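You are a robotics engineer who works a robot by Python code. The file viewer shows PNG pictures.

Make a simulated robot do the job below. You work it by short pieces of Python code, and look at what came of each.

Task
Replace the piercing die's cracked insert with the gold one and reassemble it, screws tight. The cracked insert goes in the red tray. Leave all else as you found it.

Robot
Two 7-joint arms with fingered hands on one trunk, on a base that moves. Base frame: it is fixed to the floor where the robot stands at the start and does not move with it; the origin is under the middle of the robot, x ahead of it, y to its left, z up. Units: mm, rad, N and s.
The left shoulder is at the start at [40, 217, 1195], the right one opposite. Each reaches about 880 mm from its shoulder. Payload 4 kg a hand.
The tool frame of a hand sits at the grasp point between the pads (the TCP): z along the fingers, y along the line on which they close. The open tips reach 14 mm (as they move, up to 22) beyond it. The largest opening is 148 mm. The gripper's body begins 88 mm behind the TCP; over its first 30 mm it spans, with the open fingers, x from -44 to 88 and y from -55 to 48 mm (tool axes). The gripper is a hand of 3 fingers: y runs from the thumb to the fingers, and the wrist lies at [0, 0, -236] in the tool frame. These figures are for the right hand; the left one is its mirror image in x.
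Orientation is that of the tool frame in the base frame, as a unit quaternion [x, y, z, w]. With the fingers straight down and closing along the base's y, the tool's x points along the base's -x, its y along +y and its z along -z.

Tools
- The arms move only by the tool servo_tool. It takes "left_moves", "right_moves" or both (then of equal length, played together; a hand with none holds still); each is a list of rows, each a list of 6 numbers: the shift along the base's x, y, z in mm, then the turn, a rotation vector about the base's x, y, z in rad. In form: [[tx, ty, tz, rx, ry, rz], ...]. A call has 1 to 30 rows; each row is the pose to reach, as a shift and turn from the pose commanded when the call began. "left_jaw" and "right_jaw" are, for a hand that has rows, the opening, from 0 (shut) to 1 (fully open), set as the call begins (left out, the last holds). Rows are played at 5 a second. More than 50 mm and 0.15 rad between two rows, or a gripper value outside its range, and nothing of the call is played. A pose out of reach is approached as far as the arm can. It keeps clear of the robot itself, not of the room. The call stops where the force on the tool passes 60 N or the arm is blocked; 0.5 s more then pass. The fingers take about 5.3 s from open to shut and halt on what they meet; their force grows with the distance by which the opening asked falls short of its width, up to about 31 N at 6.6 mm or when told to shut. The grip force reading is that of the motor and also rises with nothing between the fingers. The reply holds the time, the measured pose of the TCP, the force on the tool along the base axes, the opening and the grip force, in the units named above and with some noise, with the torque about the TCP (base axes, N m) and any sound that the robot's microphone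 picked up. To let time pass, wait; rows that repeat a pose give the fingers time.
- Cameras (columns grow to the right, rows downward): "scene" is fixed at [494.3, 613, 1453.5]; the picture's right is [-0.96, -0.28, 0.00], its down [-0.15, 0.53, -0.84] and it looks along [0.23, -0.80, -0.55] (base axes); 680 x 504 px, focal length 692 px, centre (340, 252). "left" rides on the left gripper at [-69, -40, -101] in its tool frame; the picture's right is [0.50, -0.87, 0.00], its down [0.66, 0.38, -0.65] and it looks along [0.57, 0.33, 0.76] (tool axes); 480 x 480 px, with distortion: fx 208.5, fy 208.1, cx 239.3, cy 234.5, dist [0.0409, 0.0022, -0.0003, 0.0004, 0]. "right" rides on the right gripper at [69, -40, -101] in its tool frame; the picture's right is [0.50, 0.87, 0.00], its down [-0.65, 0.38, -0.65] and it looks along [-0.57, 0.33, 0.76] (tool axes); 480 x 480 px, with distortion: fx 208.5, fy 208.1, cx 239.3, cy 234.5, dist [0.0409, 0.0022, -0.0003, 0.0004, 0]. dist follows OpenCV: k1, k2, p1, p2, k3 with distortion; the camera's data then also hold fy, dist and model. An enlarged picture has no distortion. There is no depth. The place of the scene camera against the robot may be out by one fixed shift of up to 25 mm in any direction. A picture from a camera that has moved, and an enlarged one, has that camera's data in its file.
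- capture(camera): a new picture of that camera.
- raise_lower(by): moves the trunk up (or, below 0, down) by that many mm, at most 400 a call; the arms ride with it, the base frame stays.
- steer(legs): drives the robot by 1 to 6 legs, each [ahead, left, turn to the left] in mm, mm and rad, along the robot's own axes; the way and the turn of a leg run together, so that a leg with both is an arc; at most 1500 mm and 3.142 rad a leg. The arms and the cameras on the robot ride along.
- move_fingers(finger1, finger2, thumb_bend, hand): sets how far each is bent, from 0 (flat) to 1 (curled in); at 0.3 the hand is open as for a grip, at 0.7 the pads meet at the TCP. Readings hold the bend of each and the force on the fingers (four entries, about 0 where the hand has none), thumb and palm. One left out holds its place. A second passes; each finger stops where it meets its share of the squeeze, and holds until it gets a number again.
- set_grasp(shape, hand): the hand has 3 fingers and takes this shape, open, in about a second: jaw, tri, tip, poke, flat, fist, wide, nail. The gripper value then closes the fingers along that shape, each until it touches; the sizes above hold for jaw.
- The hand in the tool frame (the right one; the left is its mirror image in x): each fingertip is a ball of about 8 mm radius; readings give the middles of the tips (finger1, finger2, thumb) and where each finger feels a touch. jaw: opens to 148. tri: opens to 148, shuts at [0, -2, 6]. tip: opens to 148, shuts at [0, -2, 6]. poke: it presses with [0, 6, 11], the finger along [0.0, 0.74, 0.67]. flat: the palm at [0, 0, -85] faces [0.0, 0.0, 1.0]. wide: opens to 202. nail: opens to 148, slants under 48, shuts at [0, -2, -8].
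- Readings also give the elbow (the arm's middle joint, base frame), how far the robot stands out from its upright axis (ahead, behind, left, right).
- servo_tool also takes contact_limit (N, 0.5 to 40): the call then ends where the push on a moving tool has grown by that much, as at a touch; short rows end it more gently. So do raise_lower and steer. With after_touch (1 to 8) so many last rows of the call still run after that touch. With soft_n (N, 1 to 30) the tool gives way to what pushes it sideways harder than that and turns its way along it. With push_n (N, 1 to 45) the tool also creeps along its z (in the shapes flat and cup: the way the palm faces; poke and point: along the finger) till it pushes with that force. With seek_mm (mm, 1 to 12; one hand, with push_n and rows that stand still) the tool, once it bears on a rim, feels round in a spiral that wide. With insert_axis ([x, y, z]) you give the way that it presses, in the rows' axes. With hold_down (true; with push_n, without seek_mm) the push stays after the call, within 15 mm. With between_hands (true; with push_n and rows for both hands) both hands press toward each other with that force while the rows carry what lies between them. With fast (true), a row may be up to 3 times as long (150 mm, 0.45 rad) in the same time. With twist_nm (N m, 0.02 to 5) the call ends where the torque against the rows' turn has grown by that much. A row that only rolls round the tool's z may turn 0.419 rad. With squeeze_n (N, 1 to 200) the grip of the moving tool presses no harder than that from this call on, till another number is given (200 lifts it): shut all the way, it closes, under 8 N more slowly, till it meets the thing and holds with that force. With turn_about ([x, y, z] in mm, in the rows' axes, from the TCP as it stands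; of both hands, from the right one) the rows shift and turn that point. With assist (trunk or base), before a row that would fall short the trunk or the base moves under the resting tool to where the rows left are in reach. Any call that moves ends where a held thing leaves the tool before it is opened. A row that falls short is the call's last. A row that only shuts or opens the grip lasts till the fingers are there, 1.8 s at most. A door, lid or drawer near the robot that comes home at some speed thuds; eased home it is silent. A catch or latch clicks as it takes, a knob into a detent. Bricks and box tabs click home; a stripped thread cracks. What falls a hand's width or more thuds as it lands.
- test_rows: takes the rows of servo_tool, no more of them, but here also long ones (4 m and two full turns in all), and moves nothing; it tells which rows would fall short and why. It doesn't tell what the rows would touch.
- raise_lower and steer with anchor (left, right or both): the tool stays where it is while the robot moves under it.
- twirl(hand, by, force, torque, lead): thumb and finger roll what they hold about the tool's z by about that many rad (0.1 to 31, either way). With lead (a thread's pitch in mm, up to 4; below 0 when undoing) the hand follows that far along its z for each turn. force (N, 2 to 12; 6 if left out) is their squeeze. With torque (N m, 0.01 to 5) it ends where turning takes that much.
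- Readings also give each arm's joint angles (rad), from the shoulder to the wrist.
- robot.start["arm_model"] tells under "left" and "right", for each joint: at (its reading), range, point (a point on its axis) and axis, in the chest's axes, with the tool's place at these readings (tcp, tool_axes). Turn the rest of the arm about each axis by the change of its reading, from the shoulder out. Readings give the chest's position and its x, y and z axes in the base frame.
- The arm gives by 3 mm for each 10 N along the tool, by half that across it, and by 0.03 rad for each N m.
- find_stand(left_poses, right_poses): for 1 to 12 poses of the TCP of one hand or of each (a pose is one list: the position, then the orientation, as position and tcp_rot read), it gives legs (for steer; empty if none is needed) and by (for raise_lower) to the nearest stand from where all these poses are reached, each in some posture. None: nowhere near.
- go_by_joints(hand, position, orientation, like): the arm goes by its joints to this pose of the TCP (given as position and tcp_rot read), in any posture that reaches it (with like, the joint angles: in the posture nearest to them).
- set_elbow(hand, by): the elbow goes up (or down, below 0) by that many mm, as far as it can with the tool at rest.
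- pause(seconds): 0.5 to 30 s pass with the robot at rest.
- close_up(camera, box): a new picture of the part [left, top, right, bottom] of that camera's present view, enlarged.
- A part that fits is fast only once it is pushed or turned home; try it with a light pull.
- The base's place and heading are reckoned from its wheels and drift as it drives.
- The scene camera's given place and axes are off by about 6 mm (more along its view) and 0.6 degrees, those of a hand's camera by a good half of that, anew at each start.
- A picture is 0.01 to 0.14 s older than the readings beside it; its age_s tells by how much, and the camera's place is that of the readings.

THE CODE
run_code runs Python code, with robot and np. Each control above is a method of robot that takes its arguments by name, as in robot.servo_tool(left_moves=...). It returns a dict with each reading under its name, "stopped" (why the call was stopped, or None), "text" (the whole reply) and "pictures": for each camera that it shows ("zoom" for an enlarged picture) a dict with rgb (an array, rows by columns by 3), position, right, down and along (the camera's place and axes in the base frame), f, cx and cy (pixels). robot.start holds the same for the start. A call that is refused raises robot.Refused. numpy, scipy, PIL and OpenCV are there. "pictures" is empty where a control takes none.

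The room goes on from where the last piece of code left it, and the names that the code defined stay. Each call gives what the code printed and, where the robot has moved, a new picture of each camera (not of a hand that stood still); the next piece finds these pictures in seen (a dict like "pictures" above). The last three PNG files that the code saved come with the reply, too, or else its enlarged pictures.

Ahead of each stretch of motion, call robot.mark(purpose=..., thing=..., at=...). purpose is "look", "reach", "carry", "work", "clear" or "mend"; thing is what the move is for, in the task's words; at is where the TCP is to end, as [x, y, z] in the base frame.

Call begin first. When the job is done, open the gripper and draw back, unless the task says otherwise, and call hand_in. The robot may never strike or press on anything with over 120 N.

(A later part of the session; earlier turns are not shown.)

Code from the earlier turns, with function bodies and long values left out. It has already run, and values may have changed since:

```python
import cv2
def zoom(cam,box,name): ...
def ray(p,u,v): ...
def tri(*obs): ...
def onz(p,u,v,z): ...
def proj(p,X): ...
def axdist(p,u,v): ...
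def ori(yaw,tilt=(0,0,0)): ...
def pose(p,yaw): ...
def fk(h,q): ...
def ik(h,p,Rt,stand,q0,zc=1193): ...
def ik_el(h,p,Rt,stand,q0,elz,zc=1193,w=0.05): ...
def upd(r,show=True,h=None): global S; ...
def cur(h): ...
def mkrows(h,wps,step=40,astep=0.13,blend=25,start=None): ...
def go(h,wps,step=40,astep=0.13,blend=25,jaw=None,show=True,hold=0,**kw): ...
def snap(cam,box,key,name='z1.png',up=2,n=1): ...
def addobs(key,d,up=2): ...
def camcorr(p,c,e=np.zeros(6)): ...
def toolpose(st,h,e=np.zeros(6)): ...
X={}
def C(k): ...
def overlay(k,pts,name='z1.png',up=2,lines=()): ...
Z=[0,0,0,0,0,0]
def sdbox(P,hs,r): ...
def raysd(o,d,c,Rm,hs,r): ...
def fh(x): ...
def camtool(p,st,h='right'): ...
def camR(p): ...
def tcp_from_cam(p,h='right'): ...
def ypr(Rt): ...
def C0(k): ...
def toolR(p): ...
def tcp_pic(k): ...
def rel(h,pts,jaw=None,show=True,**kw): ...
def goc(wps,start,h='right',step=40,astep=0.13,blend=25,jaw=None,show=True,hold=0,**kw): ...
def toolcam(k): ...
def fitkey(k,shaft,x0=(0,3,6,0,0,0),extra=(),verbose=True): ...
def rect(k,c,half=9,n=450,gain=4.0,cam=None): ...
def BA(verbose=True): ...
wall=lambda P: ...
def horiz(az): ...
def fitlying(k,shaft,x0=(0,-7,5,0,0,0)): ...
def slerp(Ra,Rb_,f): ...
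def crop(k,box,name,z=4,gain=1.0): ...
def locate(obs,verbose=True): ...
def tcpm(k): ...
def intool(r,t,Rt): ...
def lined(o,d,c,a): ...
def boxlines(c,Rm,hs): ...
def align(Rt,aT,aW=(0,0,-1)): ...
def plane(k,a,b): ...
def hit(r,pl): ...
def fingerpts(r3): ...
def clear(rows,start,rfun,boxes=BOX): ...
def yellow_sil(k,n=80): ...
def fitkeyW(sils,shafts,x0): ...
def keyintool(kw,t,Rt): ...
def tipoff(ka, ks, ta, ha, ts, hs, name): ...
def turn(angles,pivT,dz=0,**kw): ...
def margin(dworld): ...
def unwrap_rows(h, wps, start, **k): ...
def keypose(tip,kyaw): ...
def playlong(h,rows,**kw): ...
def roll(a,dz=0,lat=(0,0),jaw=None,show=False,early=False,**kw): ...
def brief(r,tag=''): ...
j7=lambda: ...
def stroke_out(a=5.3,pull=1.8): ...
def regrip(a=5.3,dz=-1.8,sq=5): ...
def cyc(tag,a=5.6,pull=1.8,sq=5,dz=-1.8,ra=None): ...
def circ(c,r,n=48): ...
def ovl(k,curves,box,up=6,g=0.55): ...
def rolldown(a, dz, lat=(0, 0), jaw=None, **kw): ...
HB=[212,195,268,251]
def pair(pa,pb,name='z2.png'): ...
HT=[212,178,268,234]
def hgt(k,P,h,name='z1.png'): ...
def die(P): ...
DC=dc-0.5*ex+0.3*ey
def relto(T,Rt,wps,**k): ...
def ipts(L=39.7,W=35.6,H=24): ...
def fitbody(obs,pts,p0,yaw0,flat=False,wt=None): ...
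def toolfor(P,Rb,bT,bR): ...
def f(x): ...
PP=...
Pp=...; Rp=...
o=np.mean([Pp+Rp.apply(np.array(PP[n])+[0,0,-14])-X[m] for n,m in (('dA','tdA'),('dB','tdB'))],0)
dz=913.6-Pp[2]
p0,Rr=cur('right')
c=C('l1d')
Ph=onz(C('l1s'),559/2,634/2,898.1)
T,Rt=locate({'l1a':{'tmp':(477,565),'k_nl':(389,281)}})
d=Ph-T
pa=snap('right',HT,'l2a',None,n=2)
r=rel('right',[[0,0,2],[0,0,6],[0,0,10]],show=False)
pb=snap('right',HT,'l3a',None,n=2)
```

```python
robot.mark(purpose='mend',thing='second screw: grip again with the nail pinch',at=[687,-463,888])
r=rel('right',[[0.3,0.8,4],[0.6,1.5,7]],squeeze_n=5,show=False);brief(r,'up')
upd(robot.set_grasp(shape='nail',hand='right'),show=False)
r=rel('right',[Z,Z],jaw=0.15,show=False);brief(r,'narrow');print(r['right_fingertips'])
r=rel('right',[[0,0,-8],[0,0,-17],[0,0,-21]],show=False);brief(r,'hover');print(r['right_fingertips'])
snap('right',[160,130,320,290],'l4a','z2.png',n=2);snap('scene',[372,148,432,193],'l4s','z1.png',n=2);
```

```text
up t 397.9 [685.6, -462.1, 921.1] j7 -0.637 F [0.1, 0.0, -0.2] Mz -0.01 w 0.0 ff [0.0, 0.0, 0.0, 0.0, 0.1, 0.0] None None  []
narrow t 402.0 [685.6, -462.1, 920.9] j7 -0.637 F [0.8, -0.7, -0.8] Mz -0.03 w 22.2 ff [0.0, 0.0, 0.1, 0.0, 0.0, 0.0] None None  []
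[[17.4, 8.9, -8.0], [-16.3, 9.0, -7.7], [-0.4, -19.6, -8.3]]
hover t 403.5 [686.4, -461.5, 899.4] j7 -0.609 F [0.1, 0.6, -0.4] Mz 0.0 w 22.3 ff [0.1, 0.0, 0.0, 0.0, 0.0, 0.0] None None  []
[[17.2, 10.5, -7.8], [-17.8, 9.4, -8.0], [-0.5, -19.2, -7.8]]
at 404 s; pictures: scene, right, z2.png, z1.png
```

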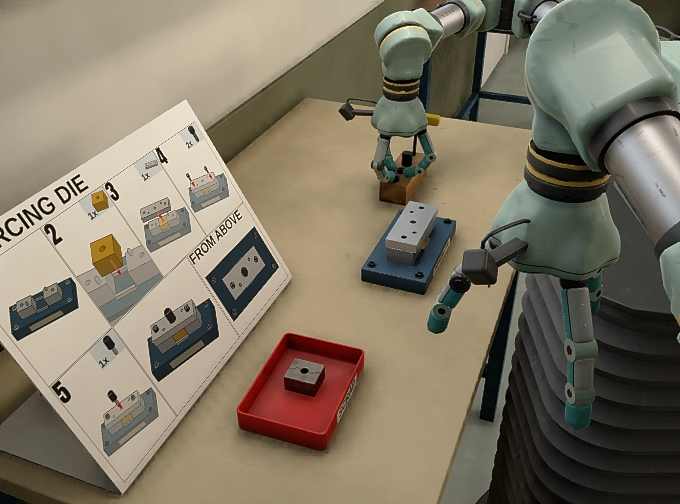

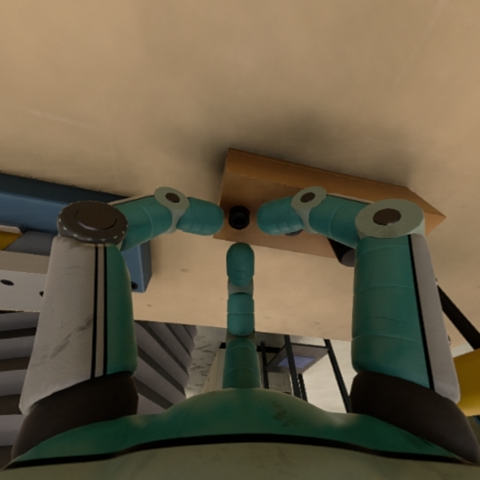

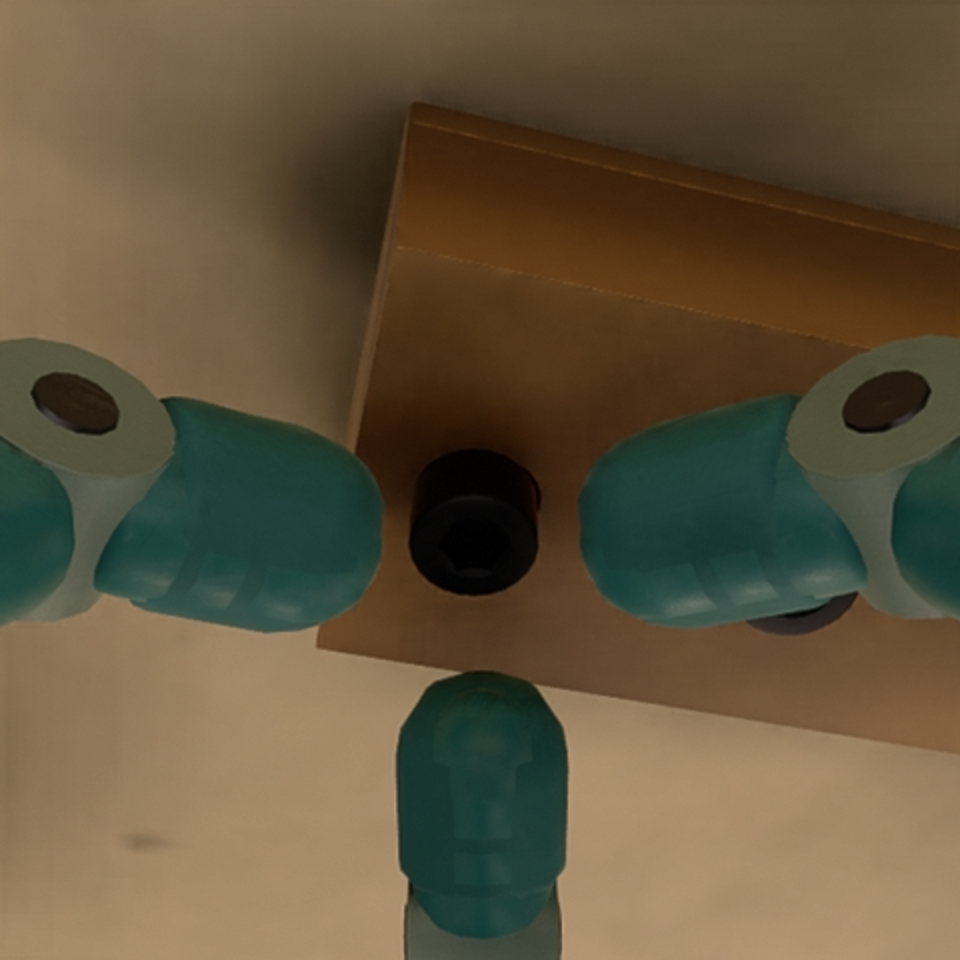

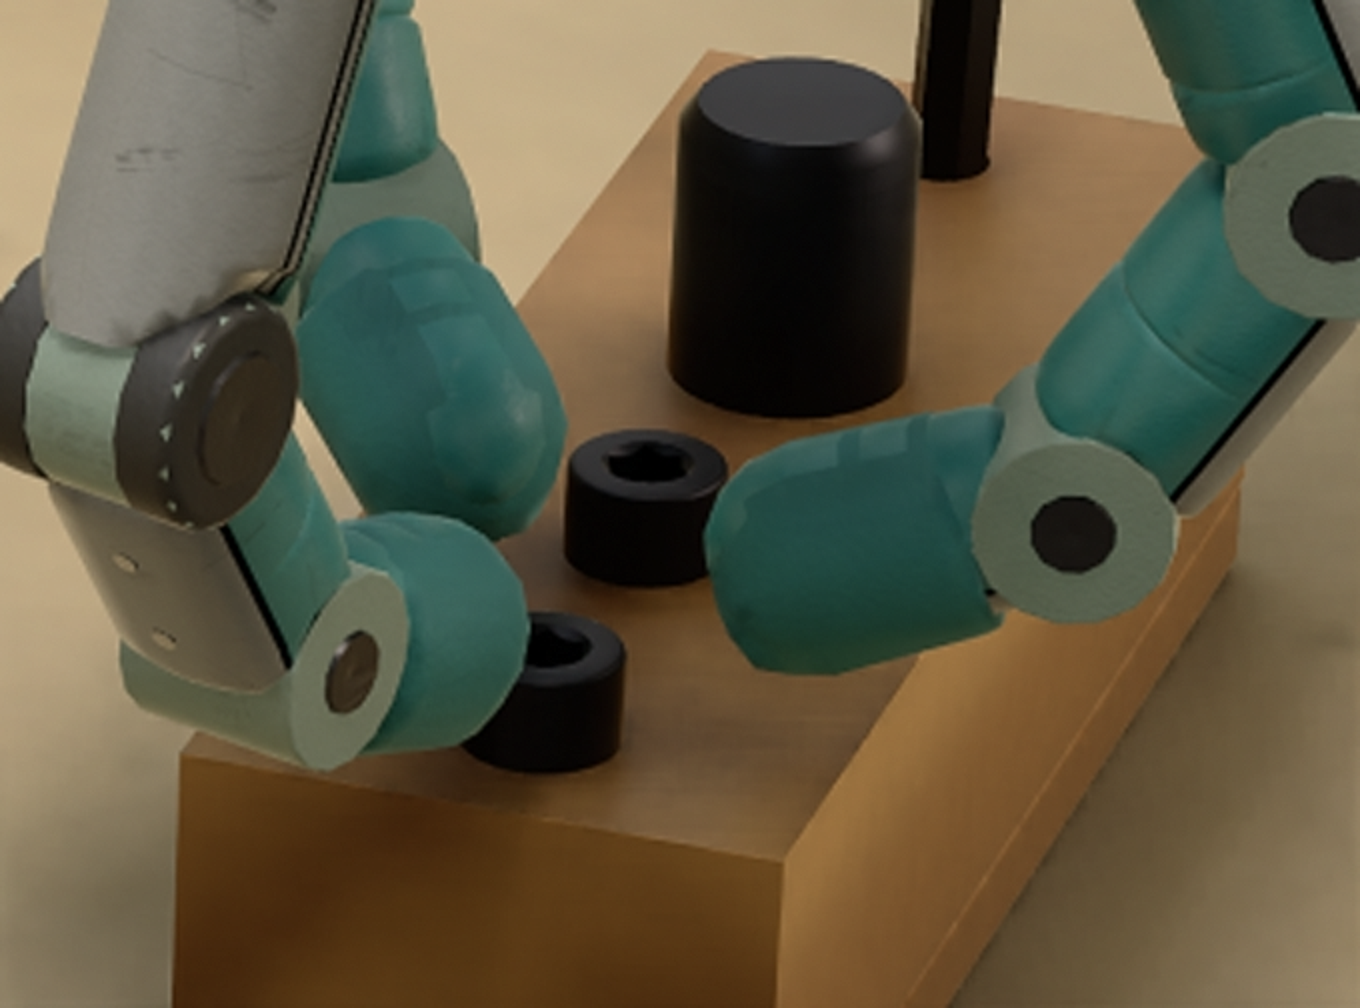

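```python
Ph=onz(C('l4s'),543/2,644/2,898.1);X['tmp']=Ph;T,Rt=locate({'l4a':{'tmp':(474,543),'k_nl':(398,246),'k_nr':(318,648)}});d=Ph-T;print(Ph,d)
r=rel('right',[[d[0],d[1],z] for z in (-5,-8.5)],show=False);brief(r,'near')
r=rel('right',[Z,Z,Z],push_n=4,hold_down=True,show=False);brief(r,'push');print(r['right_fingertips'],r.get('right_mean force'))
snap('scene',[372,148,432,193],'l5s','z3.png',n=2)
r=rel('right',[Z,Z],jaw=0,squeeze_n=5,push_n=4,show=False);brief(r,'grip');print(r['right_fingertips'],r.get('right_mean force'))
pa=snap('right',HB,'l6a',None,n=2);pair(pa,pa);snap('scene',[372,148,432,193],'l6s','z1.png',n=2);
```

```text
loc e [ 0.48 -0.45 -0.52  0.1  -0.09  0.11] max res 7.7
[ 686.42 -464.06  898.1 ] [ 1.03  0.2  -1.66]
near t 404.3 [687.6, -461.4, 891.8] j7 -0.597 F [0.2, -0.4, 0.0] Mz 0.0 w 22.3 ff [0.0, 0.0, 0.1, 0.1, 0.0, 0.0] None None  []
push t 405.1 [687.8, -461.5, 888.4] j7 -0.592 F [-0.5, -1.7, 3.9] Mz 0.04 w 22.2 ff [2.4, 1.3, 0.0, 0.0, 0.3, 0.0] [[14.6, 7.9, 0.1], [-15.7, 9.3, 0.7], [1.6, -13.6, -0.4]] None  []
[[17.2, 10.5, -7.8], [-17.8, 9.4, -8.0], [-0.5, -19.2, -7.8]] [0.03, -0.1, 0.88]
grip t 406.5 [687.8, -461.2, 888.0] j7 -0.592 F [-0.5, -0.4, 2.4] Mz -0.01 w 9.9 ff [4.1, 4.1, 0.0, 0.0, 3.6, 0.1] [[6.4, 2.6, -4.5], [-6.5, 4.6, -5.1], [-0.2, -6.0, -5.1]] None  []
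[[10.7, 5.6, -9.0], [-10.6, 5.2, -9.3], [0.1, -11.8, -9.3]] [0.13, -0.83, 3.29]
at 407 s; pictures: scene, right, z3.png, z2.png, z1.png
```

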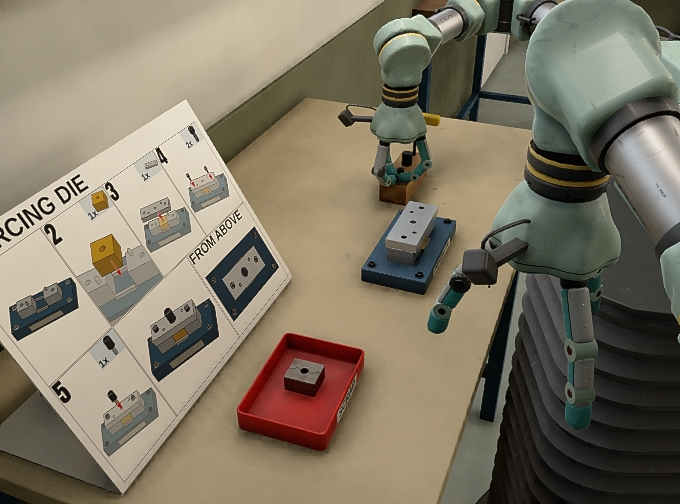

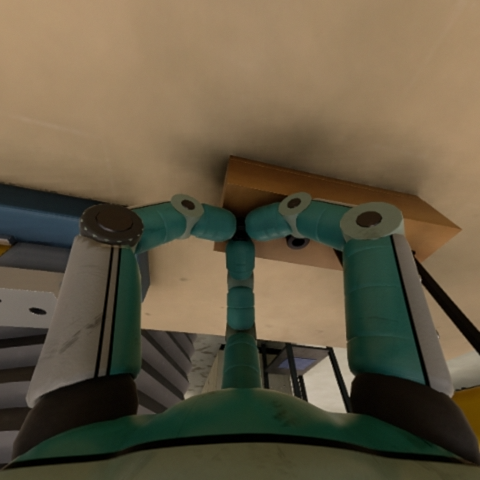

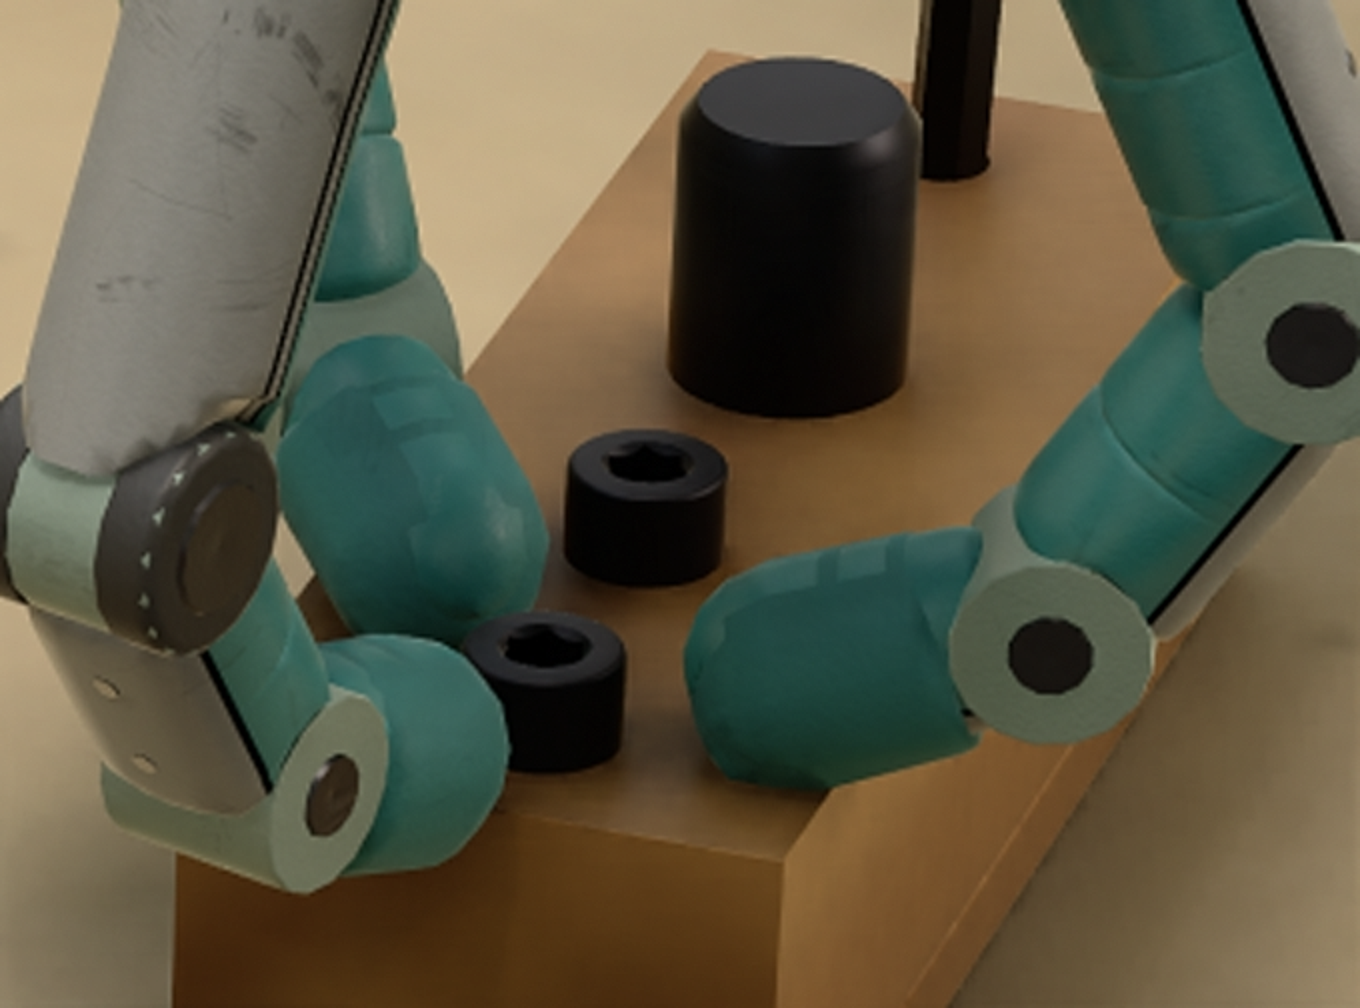

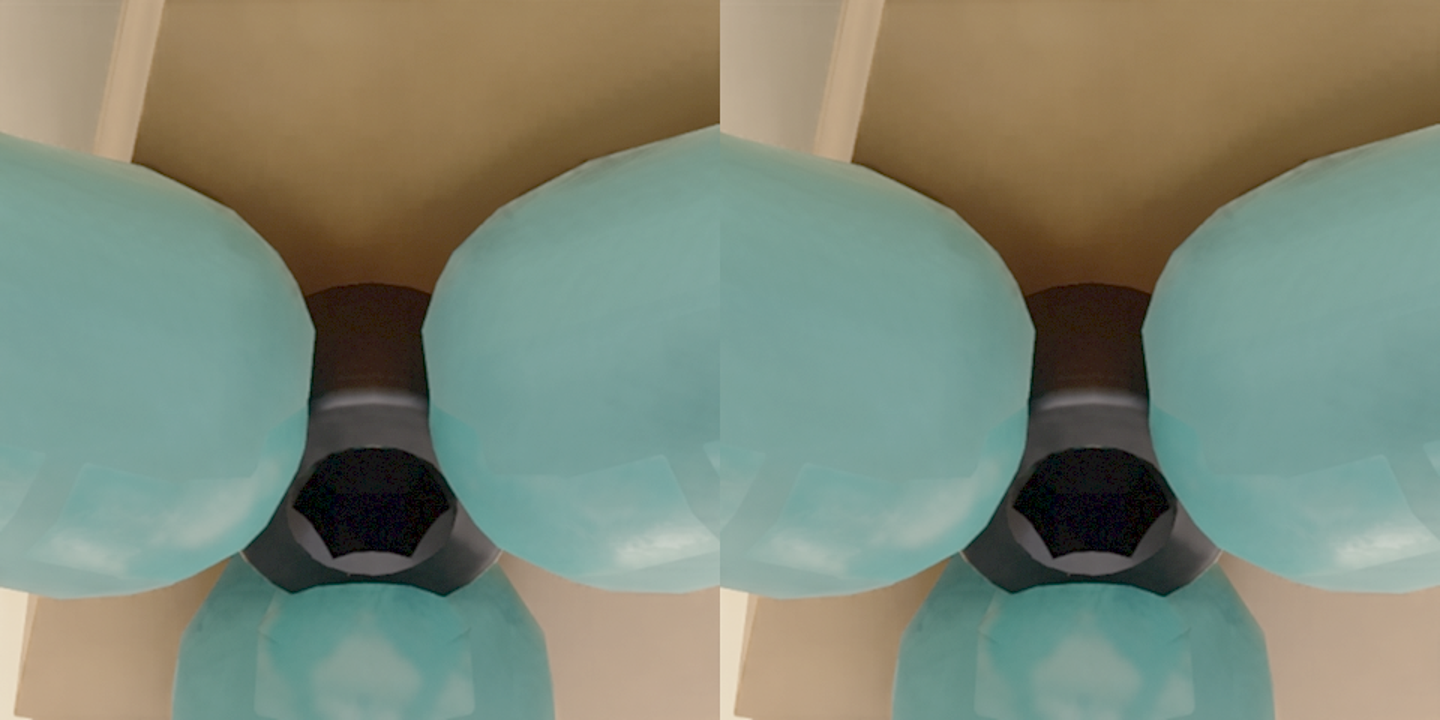

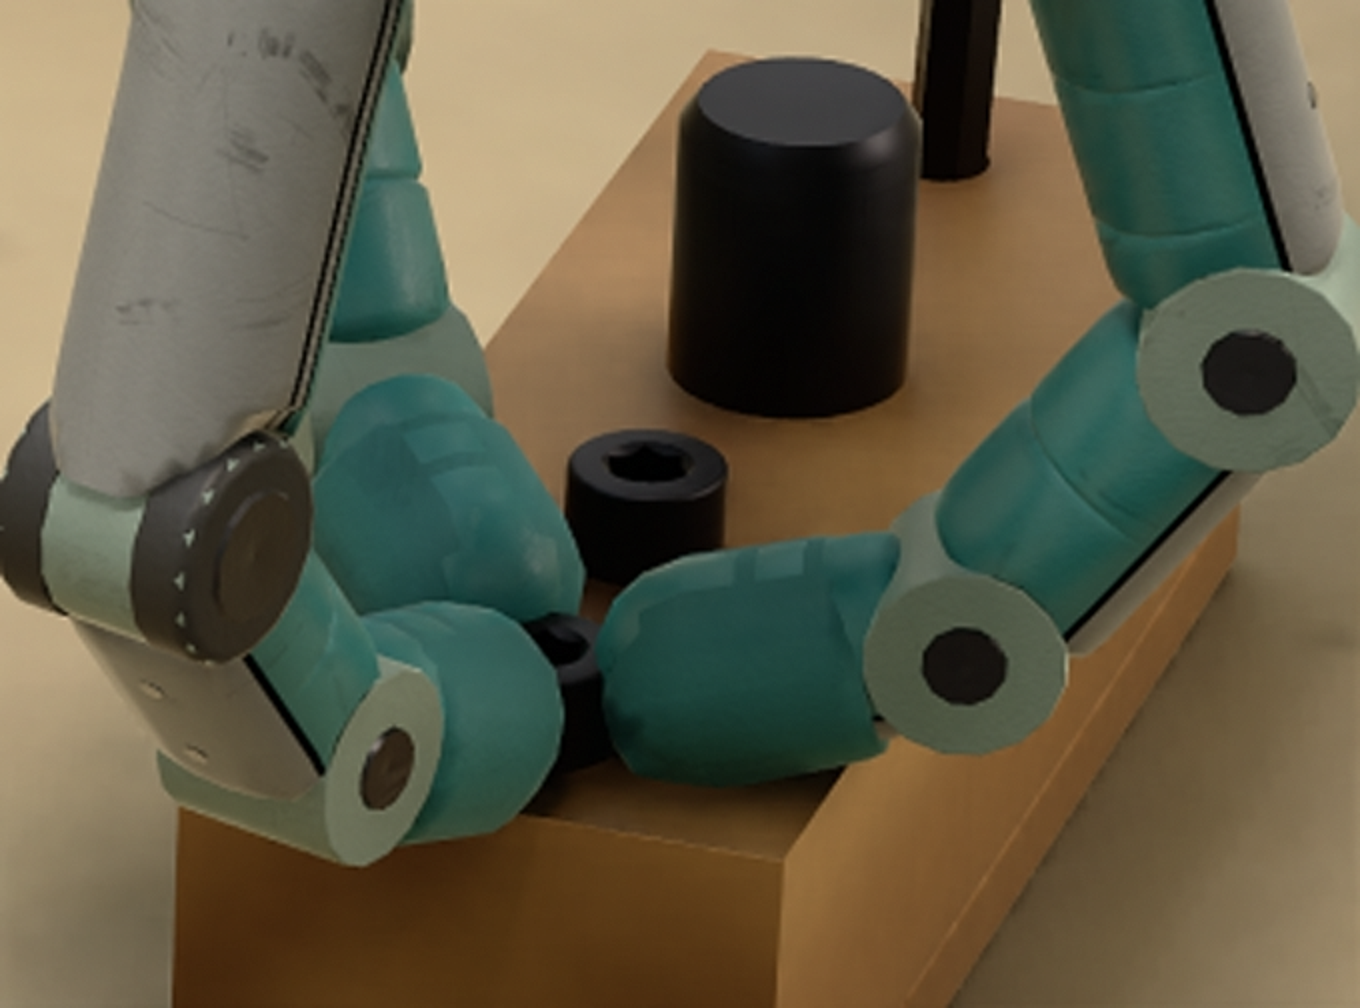

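```python
robot.mark(purpose='carry',thing='second screw: into the plate',at=[630.5,-244.5,917])
r=rel('right',[[0,0,4],[0,0,11]],show=False);brief(r,'lift');print(r['right_fingertips'])
pb=snap('right',HB,'l7a',None,n=2);pair(pa,pb);snap('scene',[372,148,432,193],'l7s','z1.png',n=2);
```

```text
lift t 407.3 [687.0, -461.3, 898.4] j7 -0.607 F [0.5, 0.0, 0.0] Mz -0.02 w 9.9 ff [2.6, 2.6, 0.0, 0.0, 2.5, 0.0] [[4.9, 2.7, -7.0], [-4.6, 2.3, -7.4], [0.0, -5.7, -6.5]] None  []
[[10.1, 5.7, -9.0], [-10.6, 5.2, -9.3], [0.1, -11.8, -9.3]]
at 407 s; pictures: scene, right, z2.png, z1.png
```

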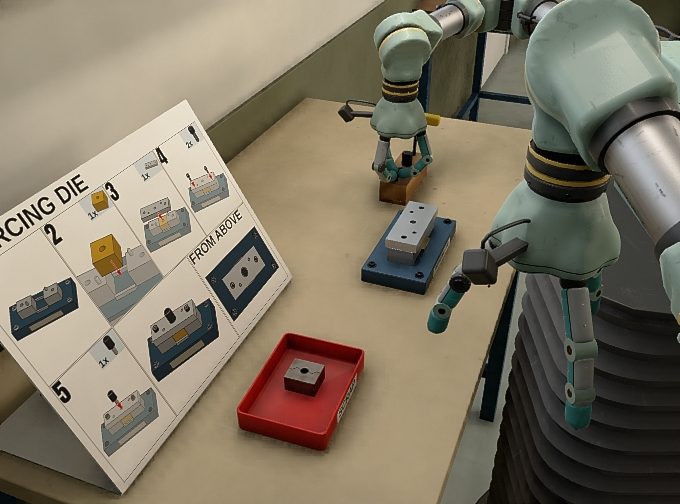

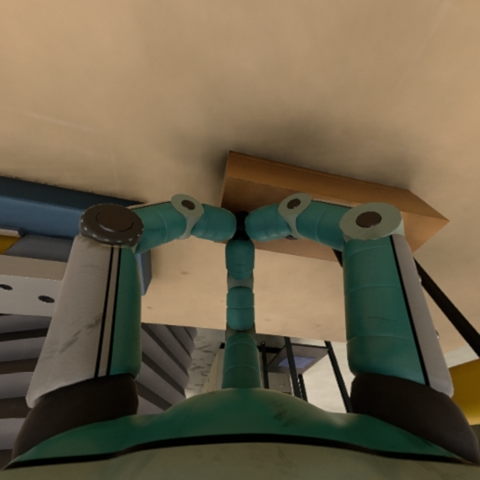

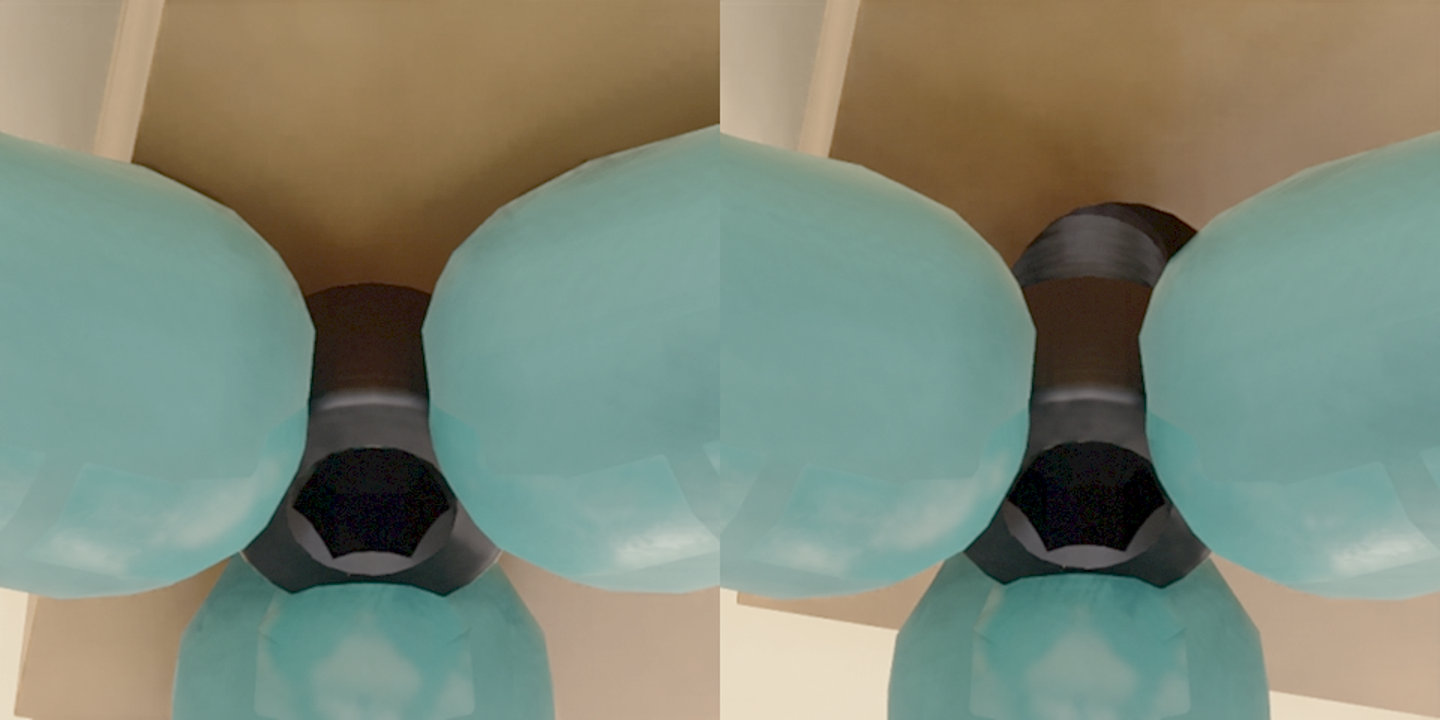

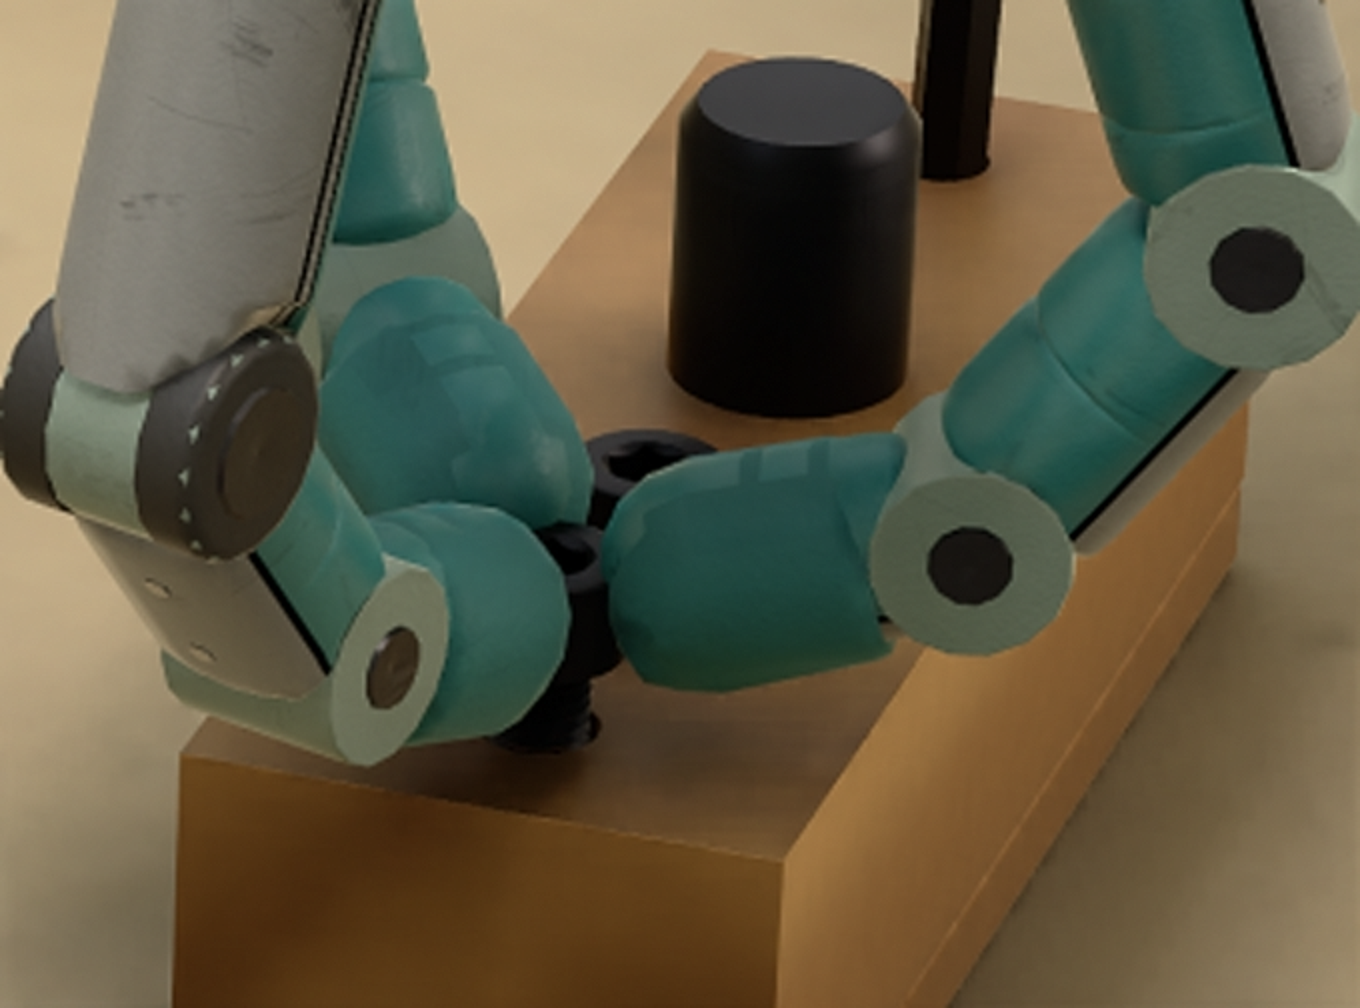

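```python
r=rel('right',[[0,0,z] for z in (1,2.5,4,5.5,7)],show=False);brief(r,'lift');print(r['right_fingertips'])
pc=snap('right',HB,'l8a',None,n=2);pair(pb,pc)
def shift(pa,pb,box=(215,245,285,385)):
    A,B=[cv2.GaussianBlur((p['rgb'][box[1]:box[3],box[0]:box[2]].astype(np.float32).mean(2)/255)**.5,(0,0),1) for p in (pa,pb)]
    W=np.eye(2,3,dtype=np.float32);cc,W=cv2.findTransformECC(A,B,W,cv2.MOTION_TRANSLATION);return W[:,2].round(2),round(cc,3)
print(shift(pa,pb),shift(pb,pc))
```

```text
lift t 408.8 [686.7, -462.8, 905.7] j7 -0.62 F [0.2, -0.4, -0.7] Mz -0.02 w 9.6 ff [2.8, 2.5, 0.0, 0.0, 2.4, 0.1] [[5.6, 3.3, -6.8], [-5.3, 3.3, -7.3], [-0.1, -6.2, -6.3]] None  []
[[10.5, 5.5, -9.9], [-10.3, 6.4, -9.1], [0.1, -11.8, -9.3]]
(array([-3.83, -4.16], dtype=float32), 0.983) (array([ 3.87, -7.37], dtype=float32), 0.942)
at 409 s; pictures: scene, right, z2.png
```

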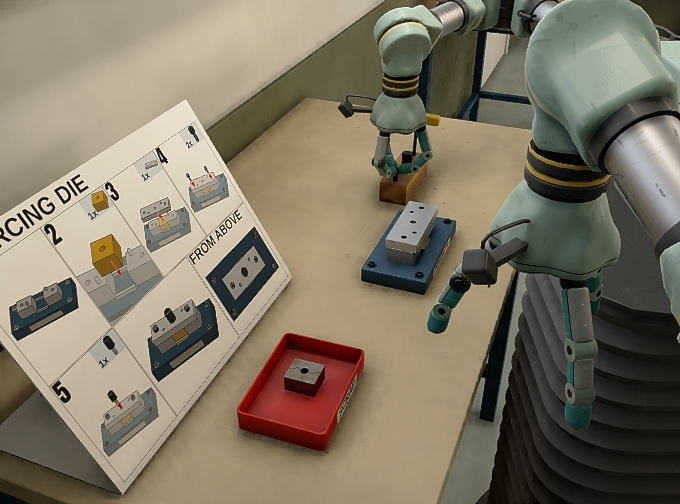

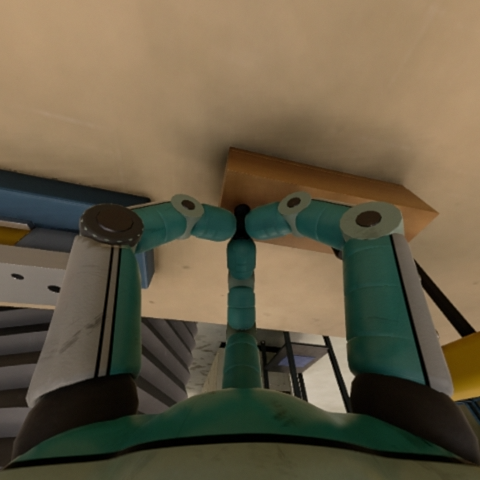

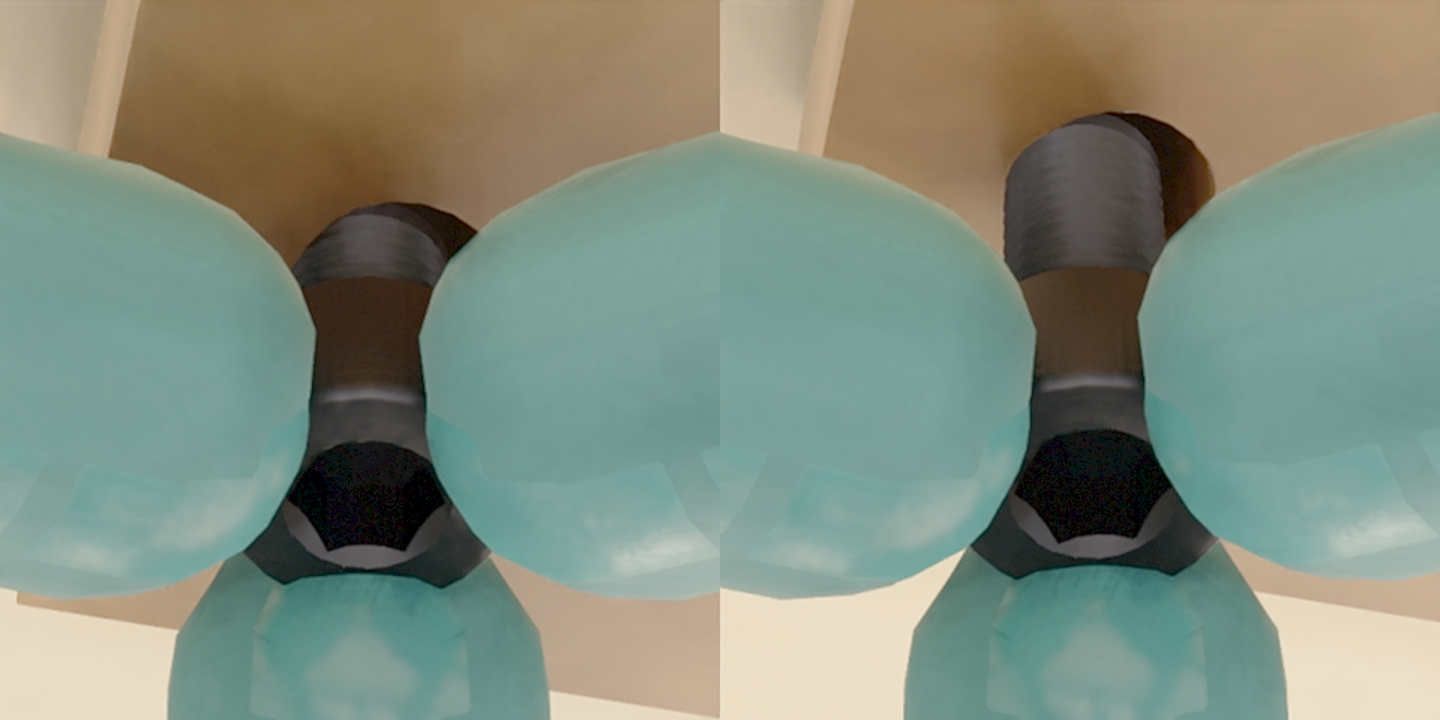

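```python
r=upd(robot.pause(seconds=2),show=False);brief(r,'wait');print(r['right_fingertips'])
pd=snap('right',HB,'l9a',None,n=2);pair(pc,pd);print(shift(pc,pd))
```

```text
wait t 410.8 [686.8, -462.8, 905.7] j7 -0.62 F [0.4, -0.5, -0.2] Mz -0.03 w 9.5 ff [2.9, 3.2, 0.0, 0.0, 2.5, 0.0] [[5.4, 2.9, -7.8], [-4.7, 2.8, -5.9], [-0.4, -5.7, -6.7]] None  []
[[10.5, 5.5, -9.9], [-10.3, 6.4, -9.1], [0.1, -11.8, -9.3]]
(array([-2.66,  1.15], dtype=float32), 0.976)
at 411 s; pictures: scene, z2.png
```

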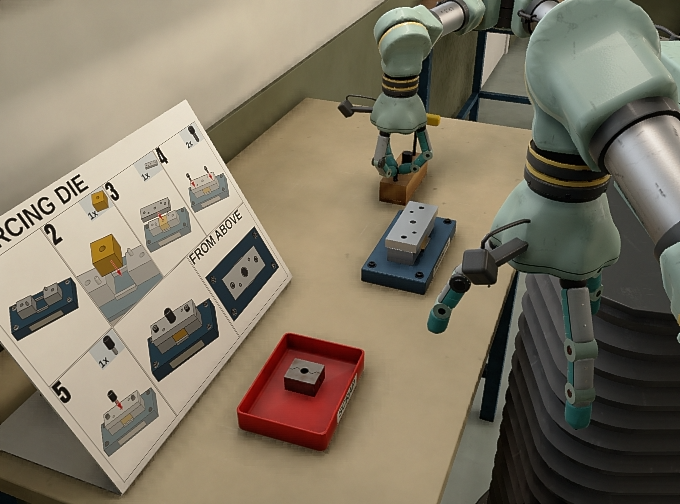

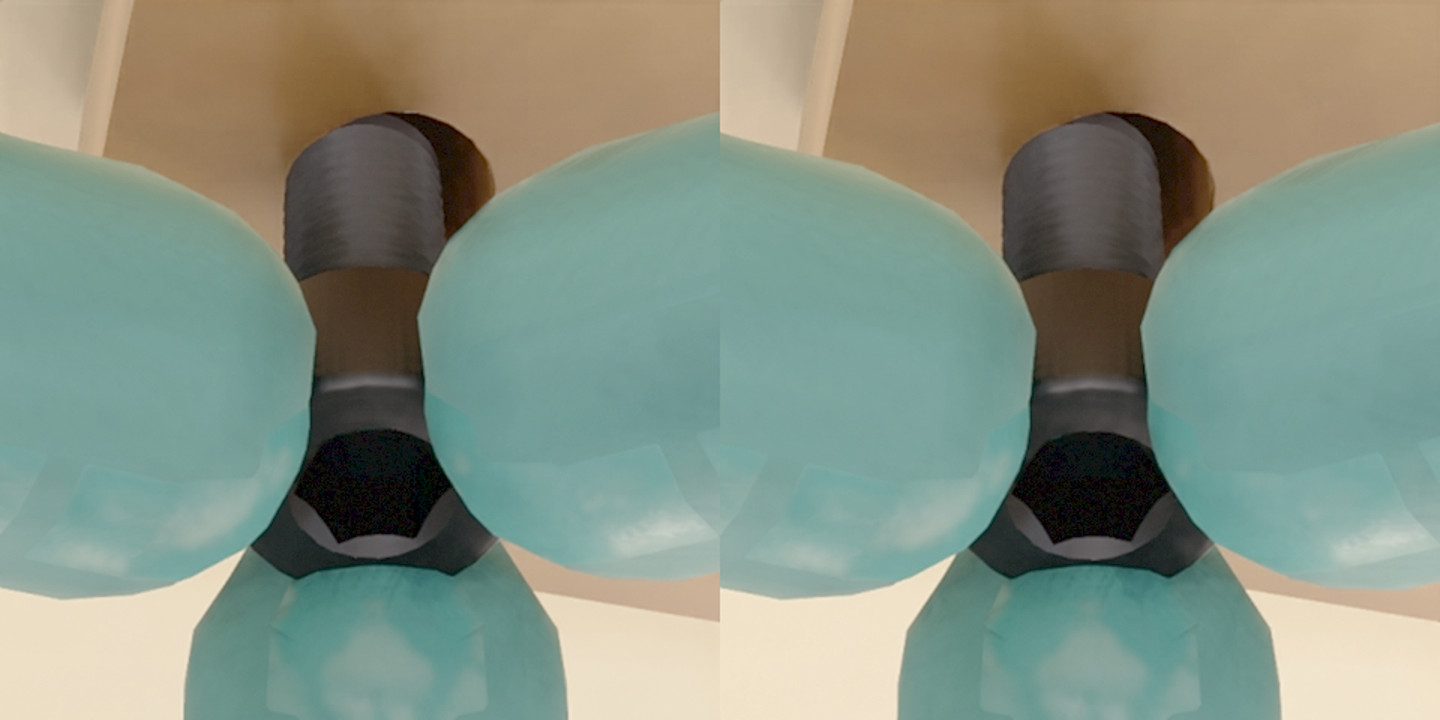

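```python
p0,Rr=cur('right');hA=X['hA']
go('right',[(p0+[0,-0.5,44],None),([hA[0]+1.2,hA[1]+1.5,950],ori(157)),([hA[0]+1.2,hA[1]+1.5,936],None)],step=26,blend=15)
snap('right',[190,150,290,250],'m1a','z2.png',n=2);snap('scene',[375,205,435,250],'m1s','z1.png',n=2);
```

```text
t 414.4 stopped: None
  right [631.6, -242.0, 935.2] ypr [157.04  -0.14   0.09] F [1.1, 0.1, -0.4] M [-0.02, -0.02, 0.04] w 9.5 gf 5.0
    tips [[10.0, 5.2, -8.8], [-11.4, 5.3, -9.6], [0.1, -11.8, -9.3]] bend [0.73, 0.73, 0.61] ff [2.7, 3.2, 0.0, 0.0, 3.1, 0.0] q [1.756, 0.649, -1.639, 2.169, -2.016, 1.847, 0.028]
    {'right_touch': [[4.7, 2.3, -7.5], [-5.1, 2.1, -6.5], [0.1, -5.9, -7.8]], "right joints allow a turn about the tool's z of": [3.665, -3.142]}
at 414 s; pictures: scene, right, z2.png, z1.png
```

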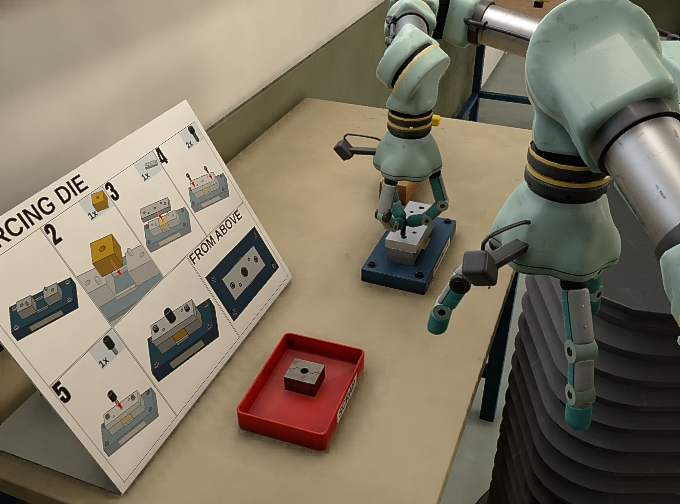

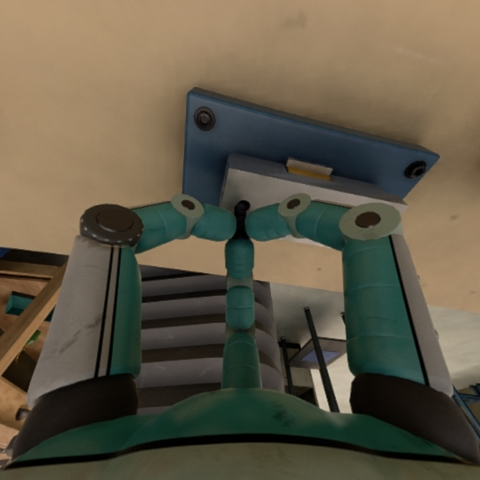

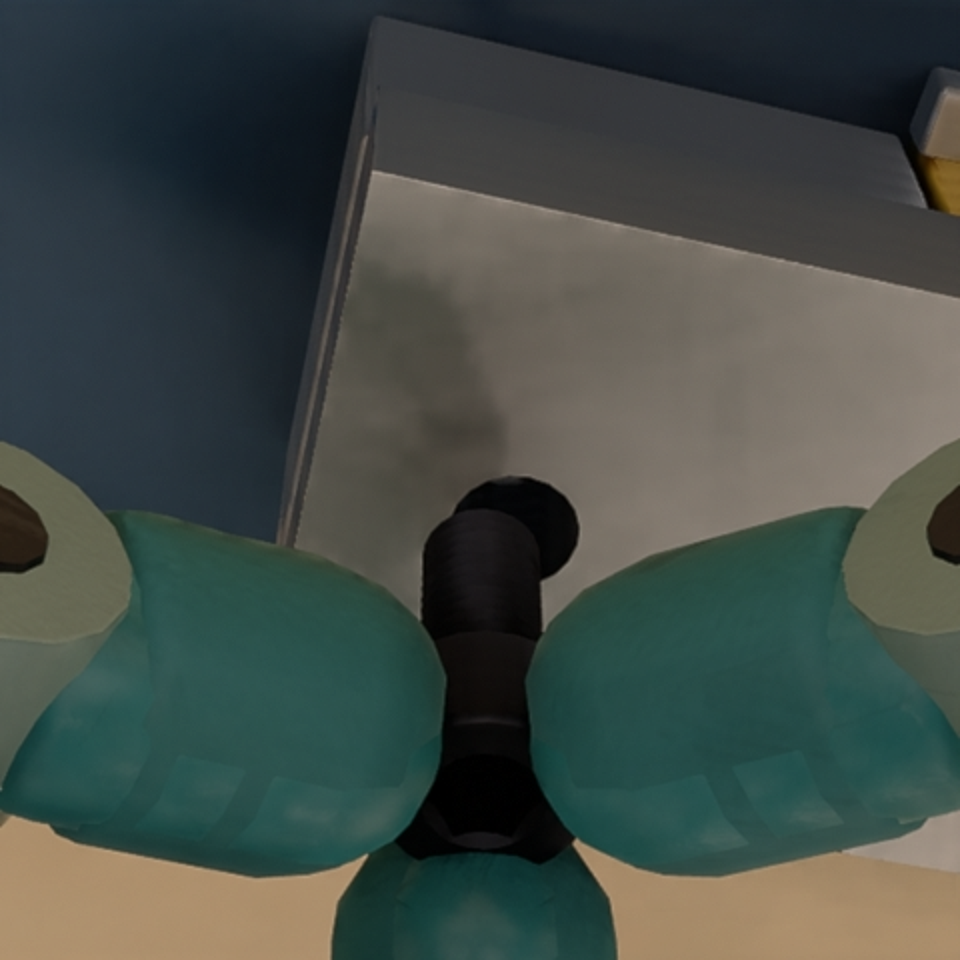

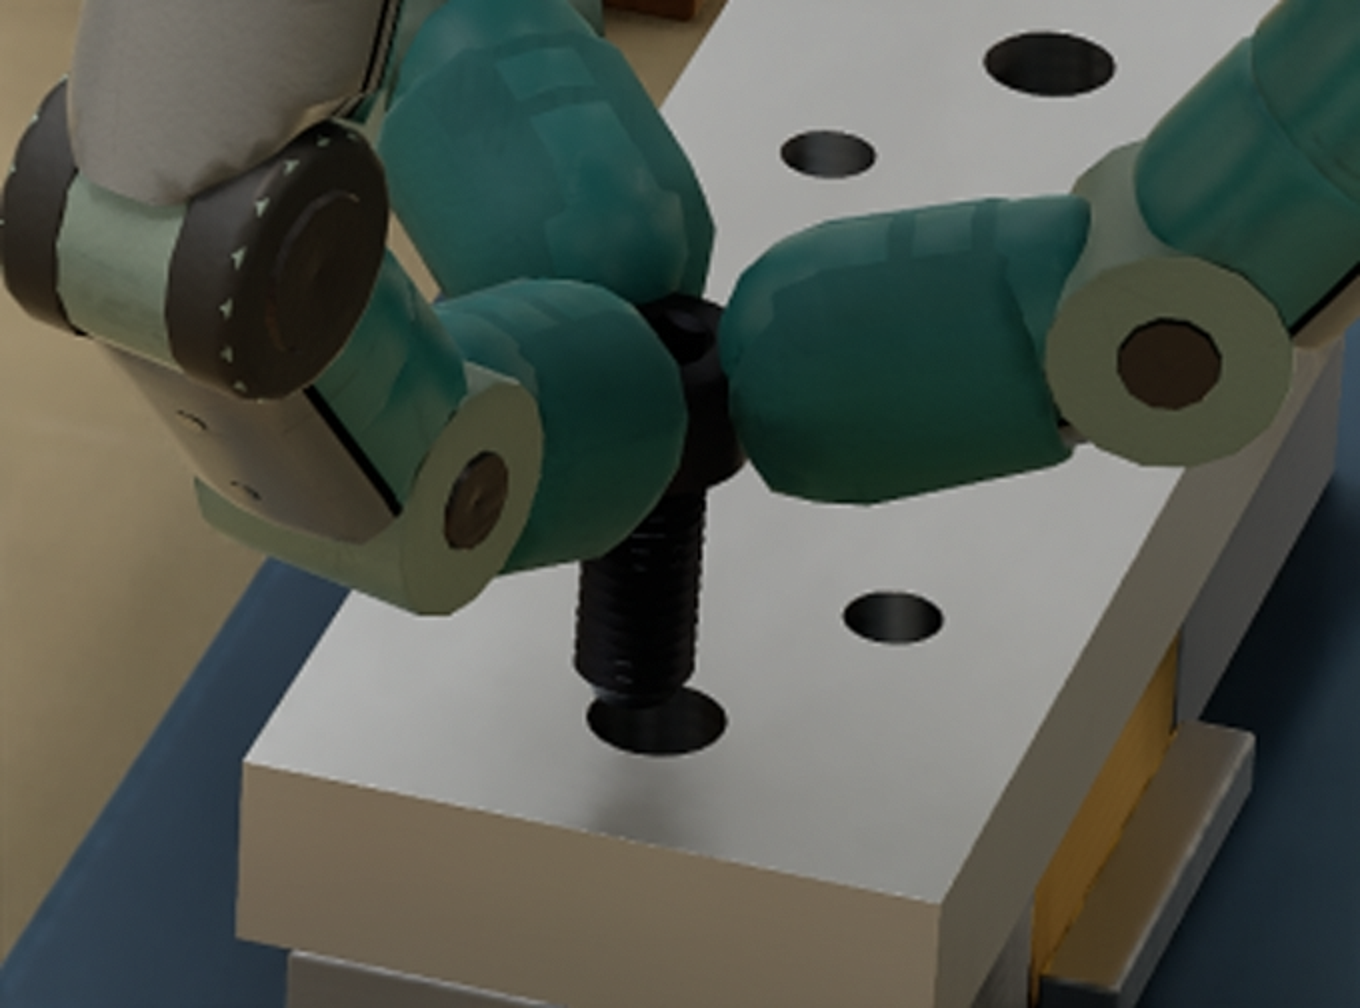

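```python
d=tipoff('m1a','m1s',(480,557),(516,529),(634,667),(657,720),'hA')
r=rel('right',[[d[0],d[1],z] for z in (-0.5,-3,-7,-11,-15,-17.5,-19,-20.5)],contact_limit=2.5,show=False);brief(r,'in')
pa=snap('right',HB,'m2a',None,n=2);pair(pd,pa);snap('scene',[385,217,425,247],'m2s',None,n=2);hgt('m2s',hA,5.0)
```

```text
offset [-1.2  -2.86 -5.81] res px [ 0.65  1.69 -1.41  0.94]
in t 416.6 [630.2, -244.5, 918.2] j7 0.047 F [0.9, 1.3, 1.8] Mz 0.01 w 9.1 ff [2.9, 2.8, 0.0, 0.0, 4.6, 0.0] [[4.6, 2.9, -7.3], [-4.9, 3.0, -6.4], [0.1, -6.4, -5.7]] stopped in row 8 (right hand): the force on the tool changed by as much as was asked; the commanded pose now lies on the row's line, as far along as the tool got  []
at 417 s; pictures: scene, right, z2.png, z1.png
```

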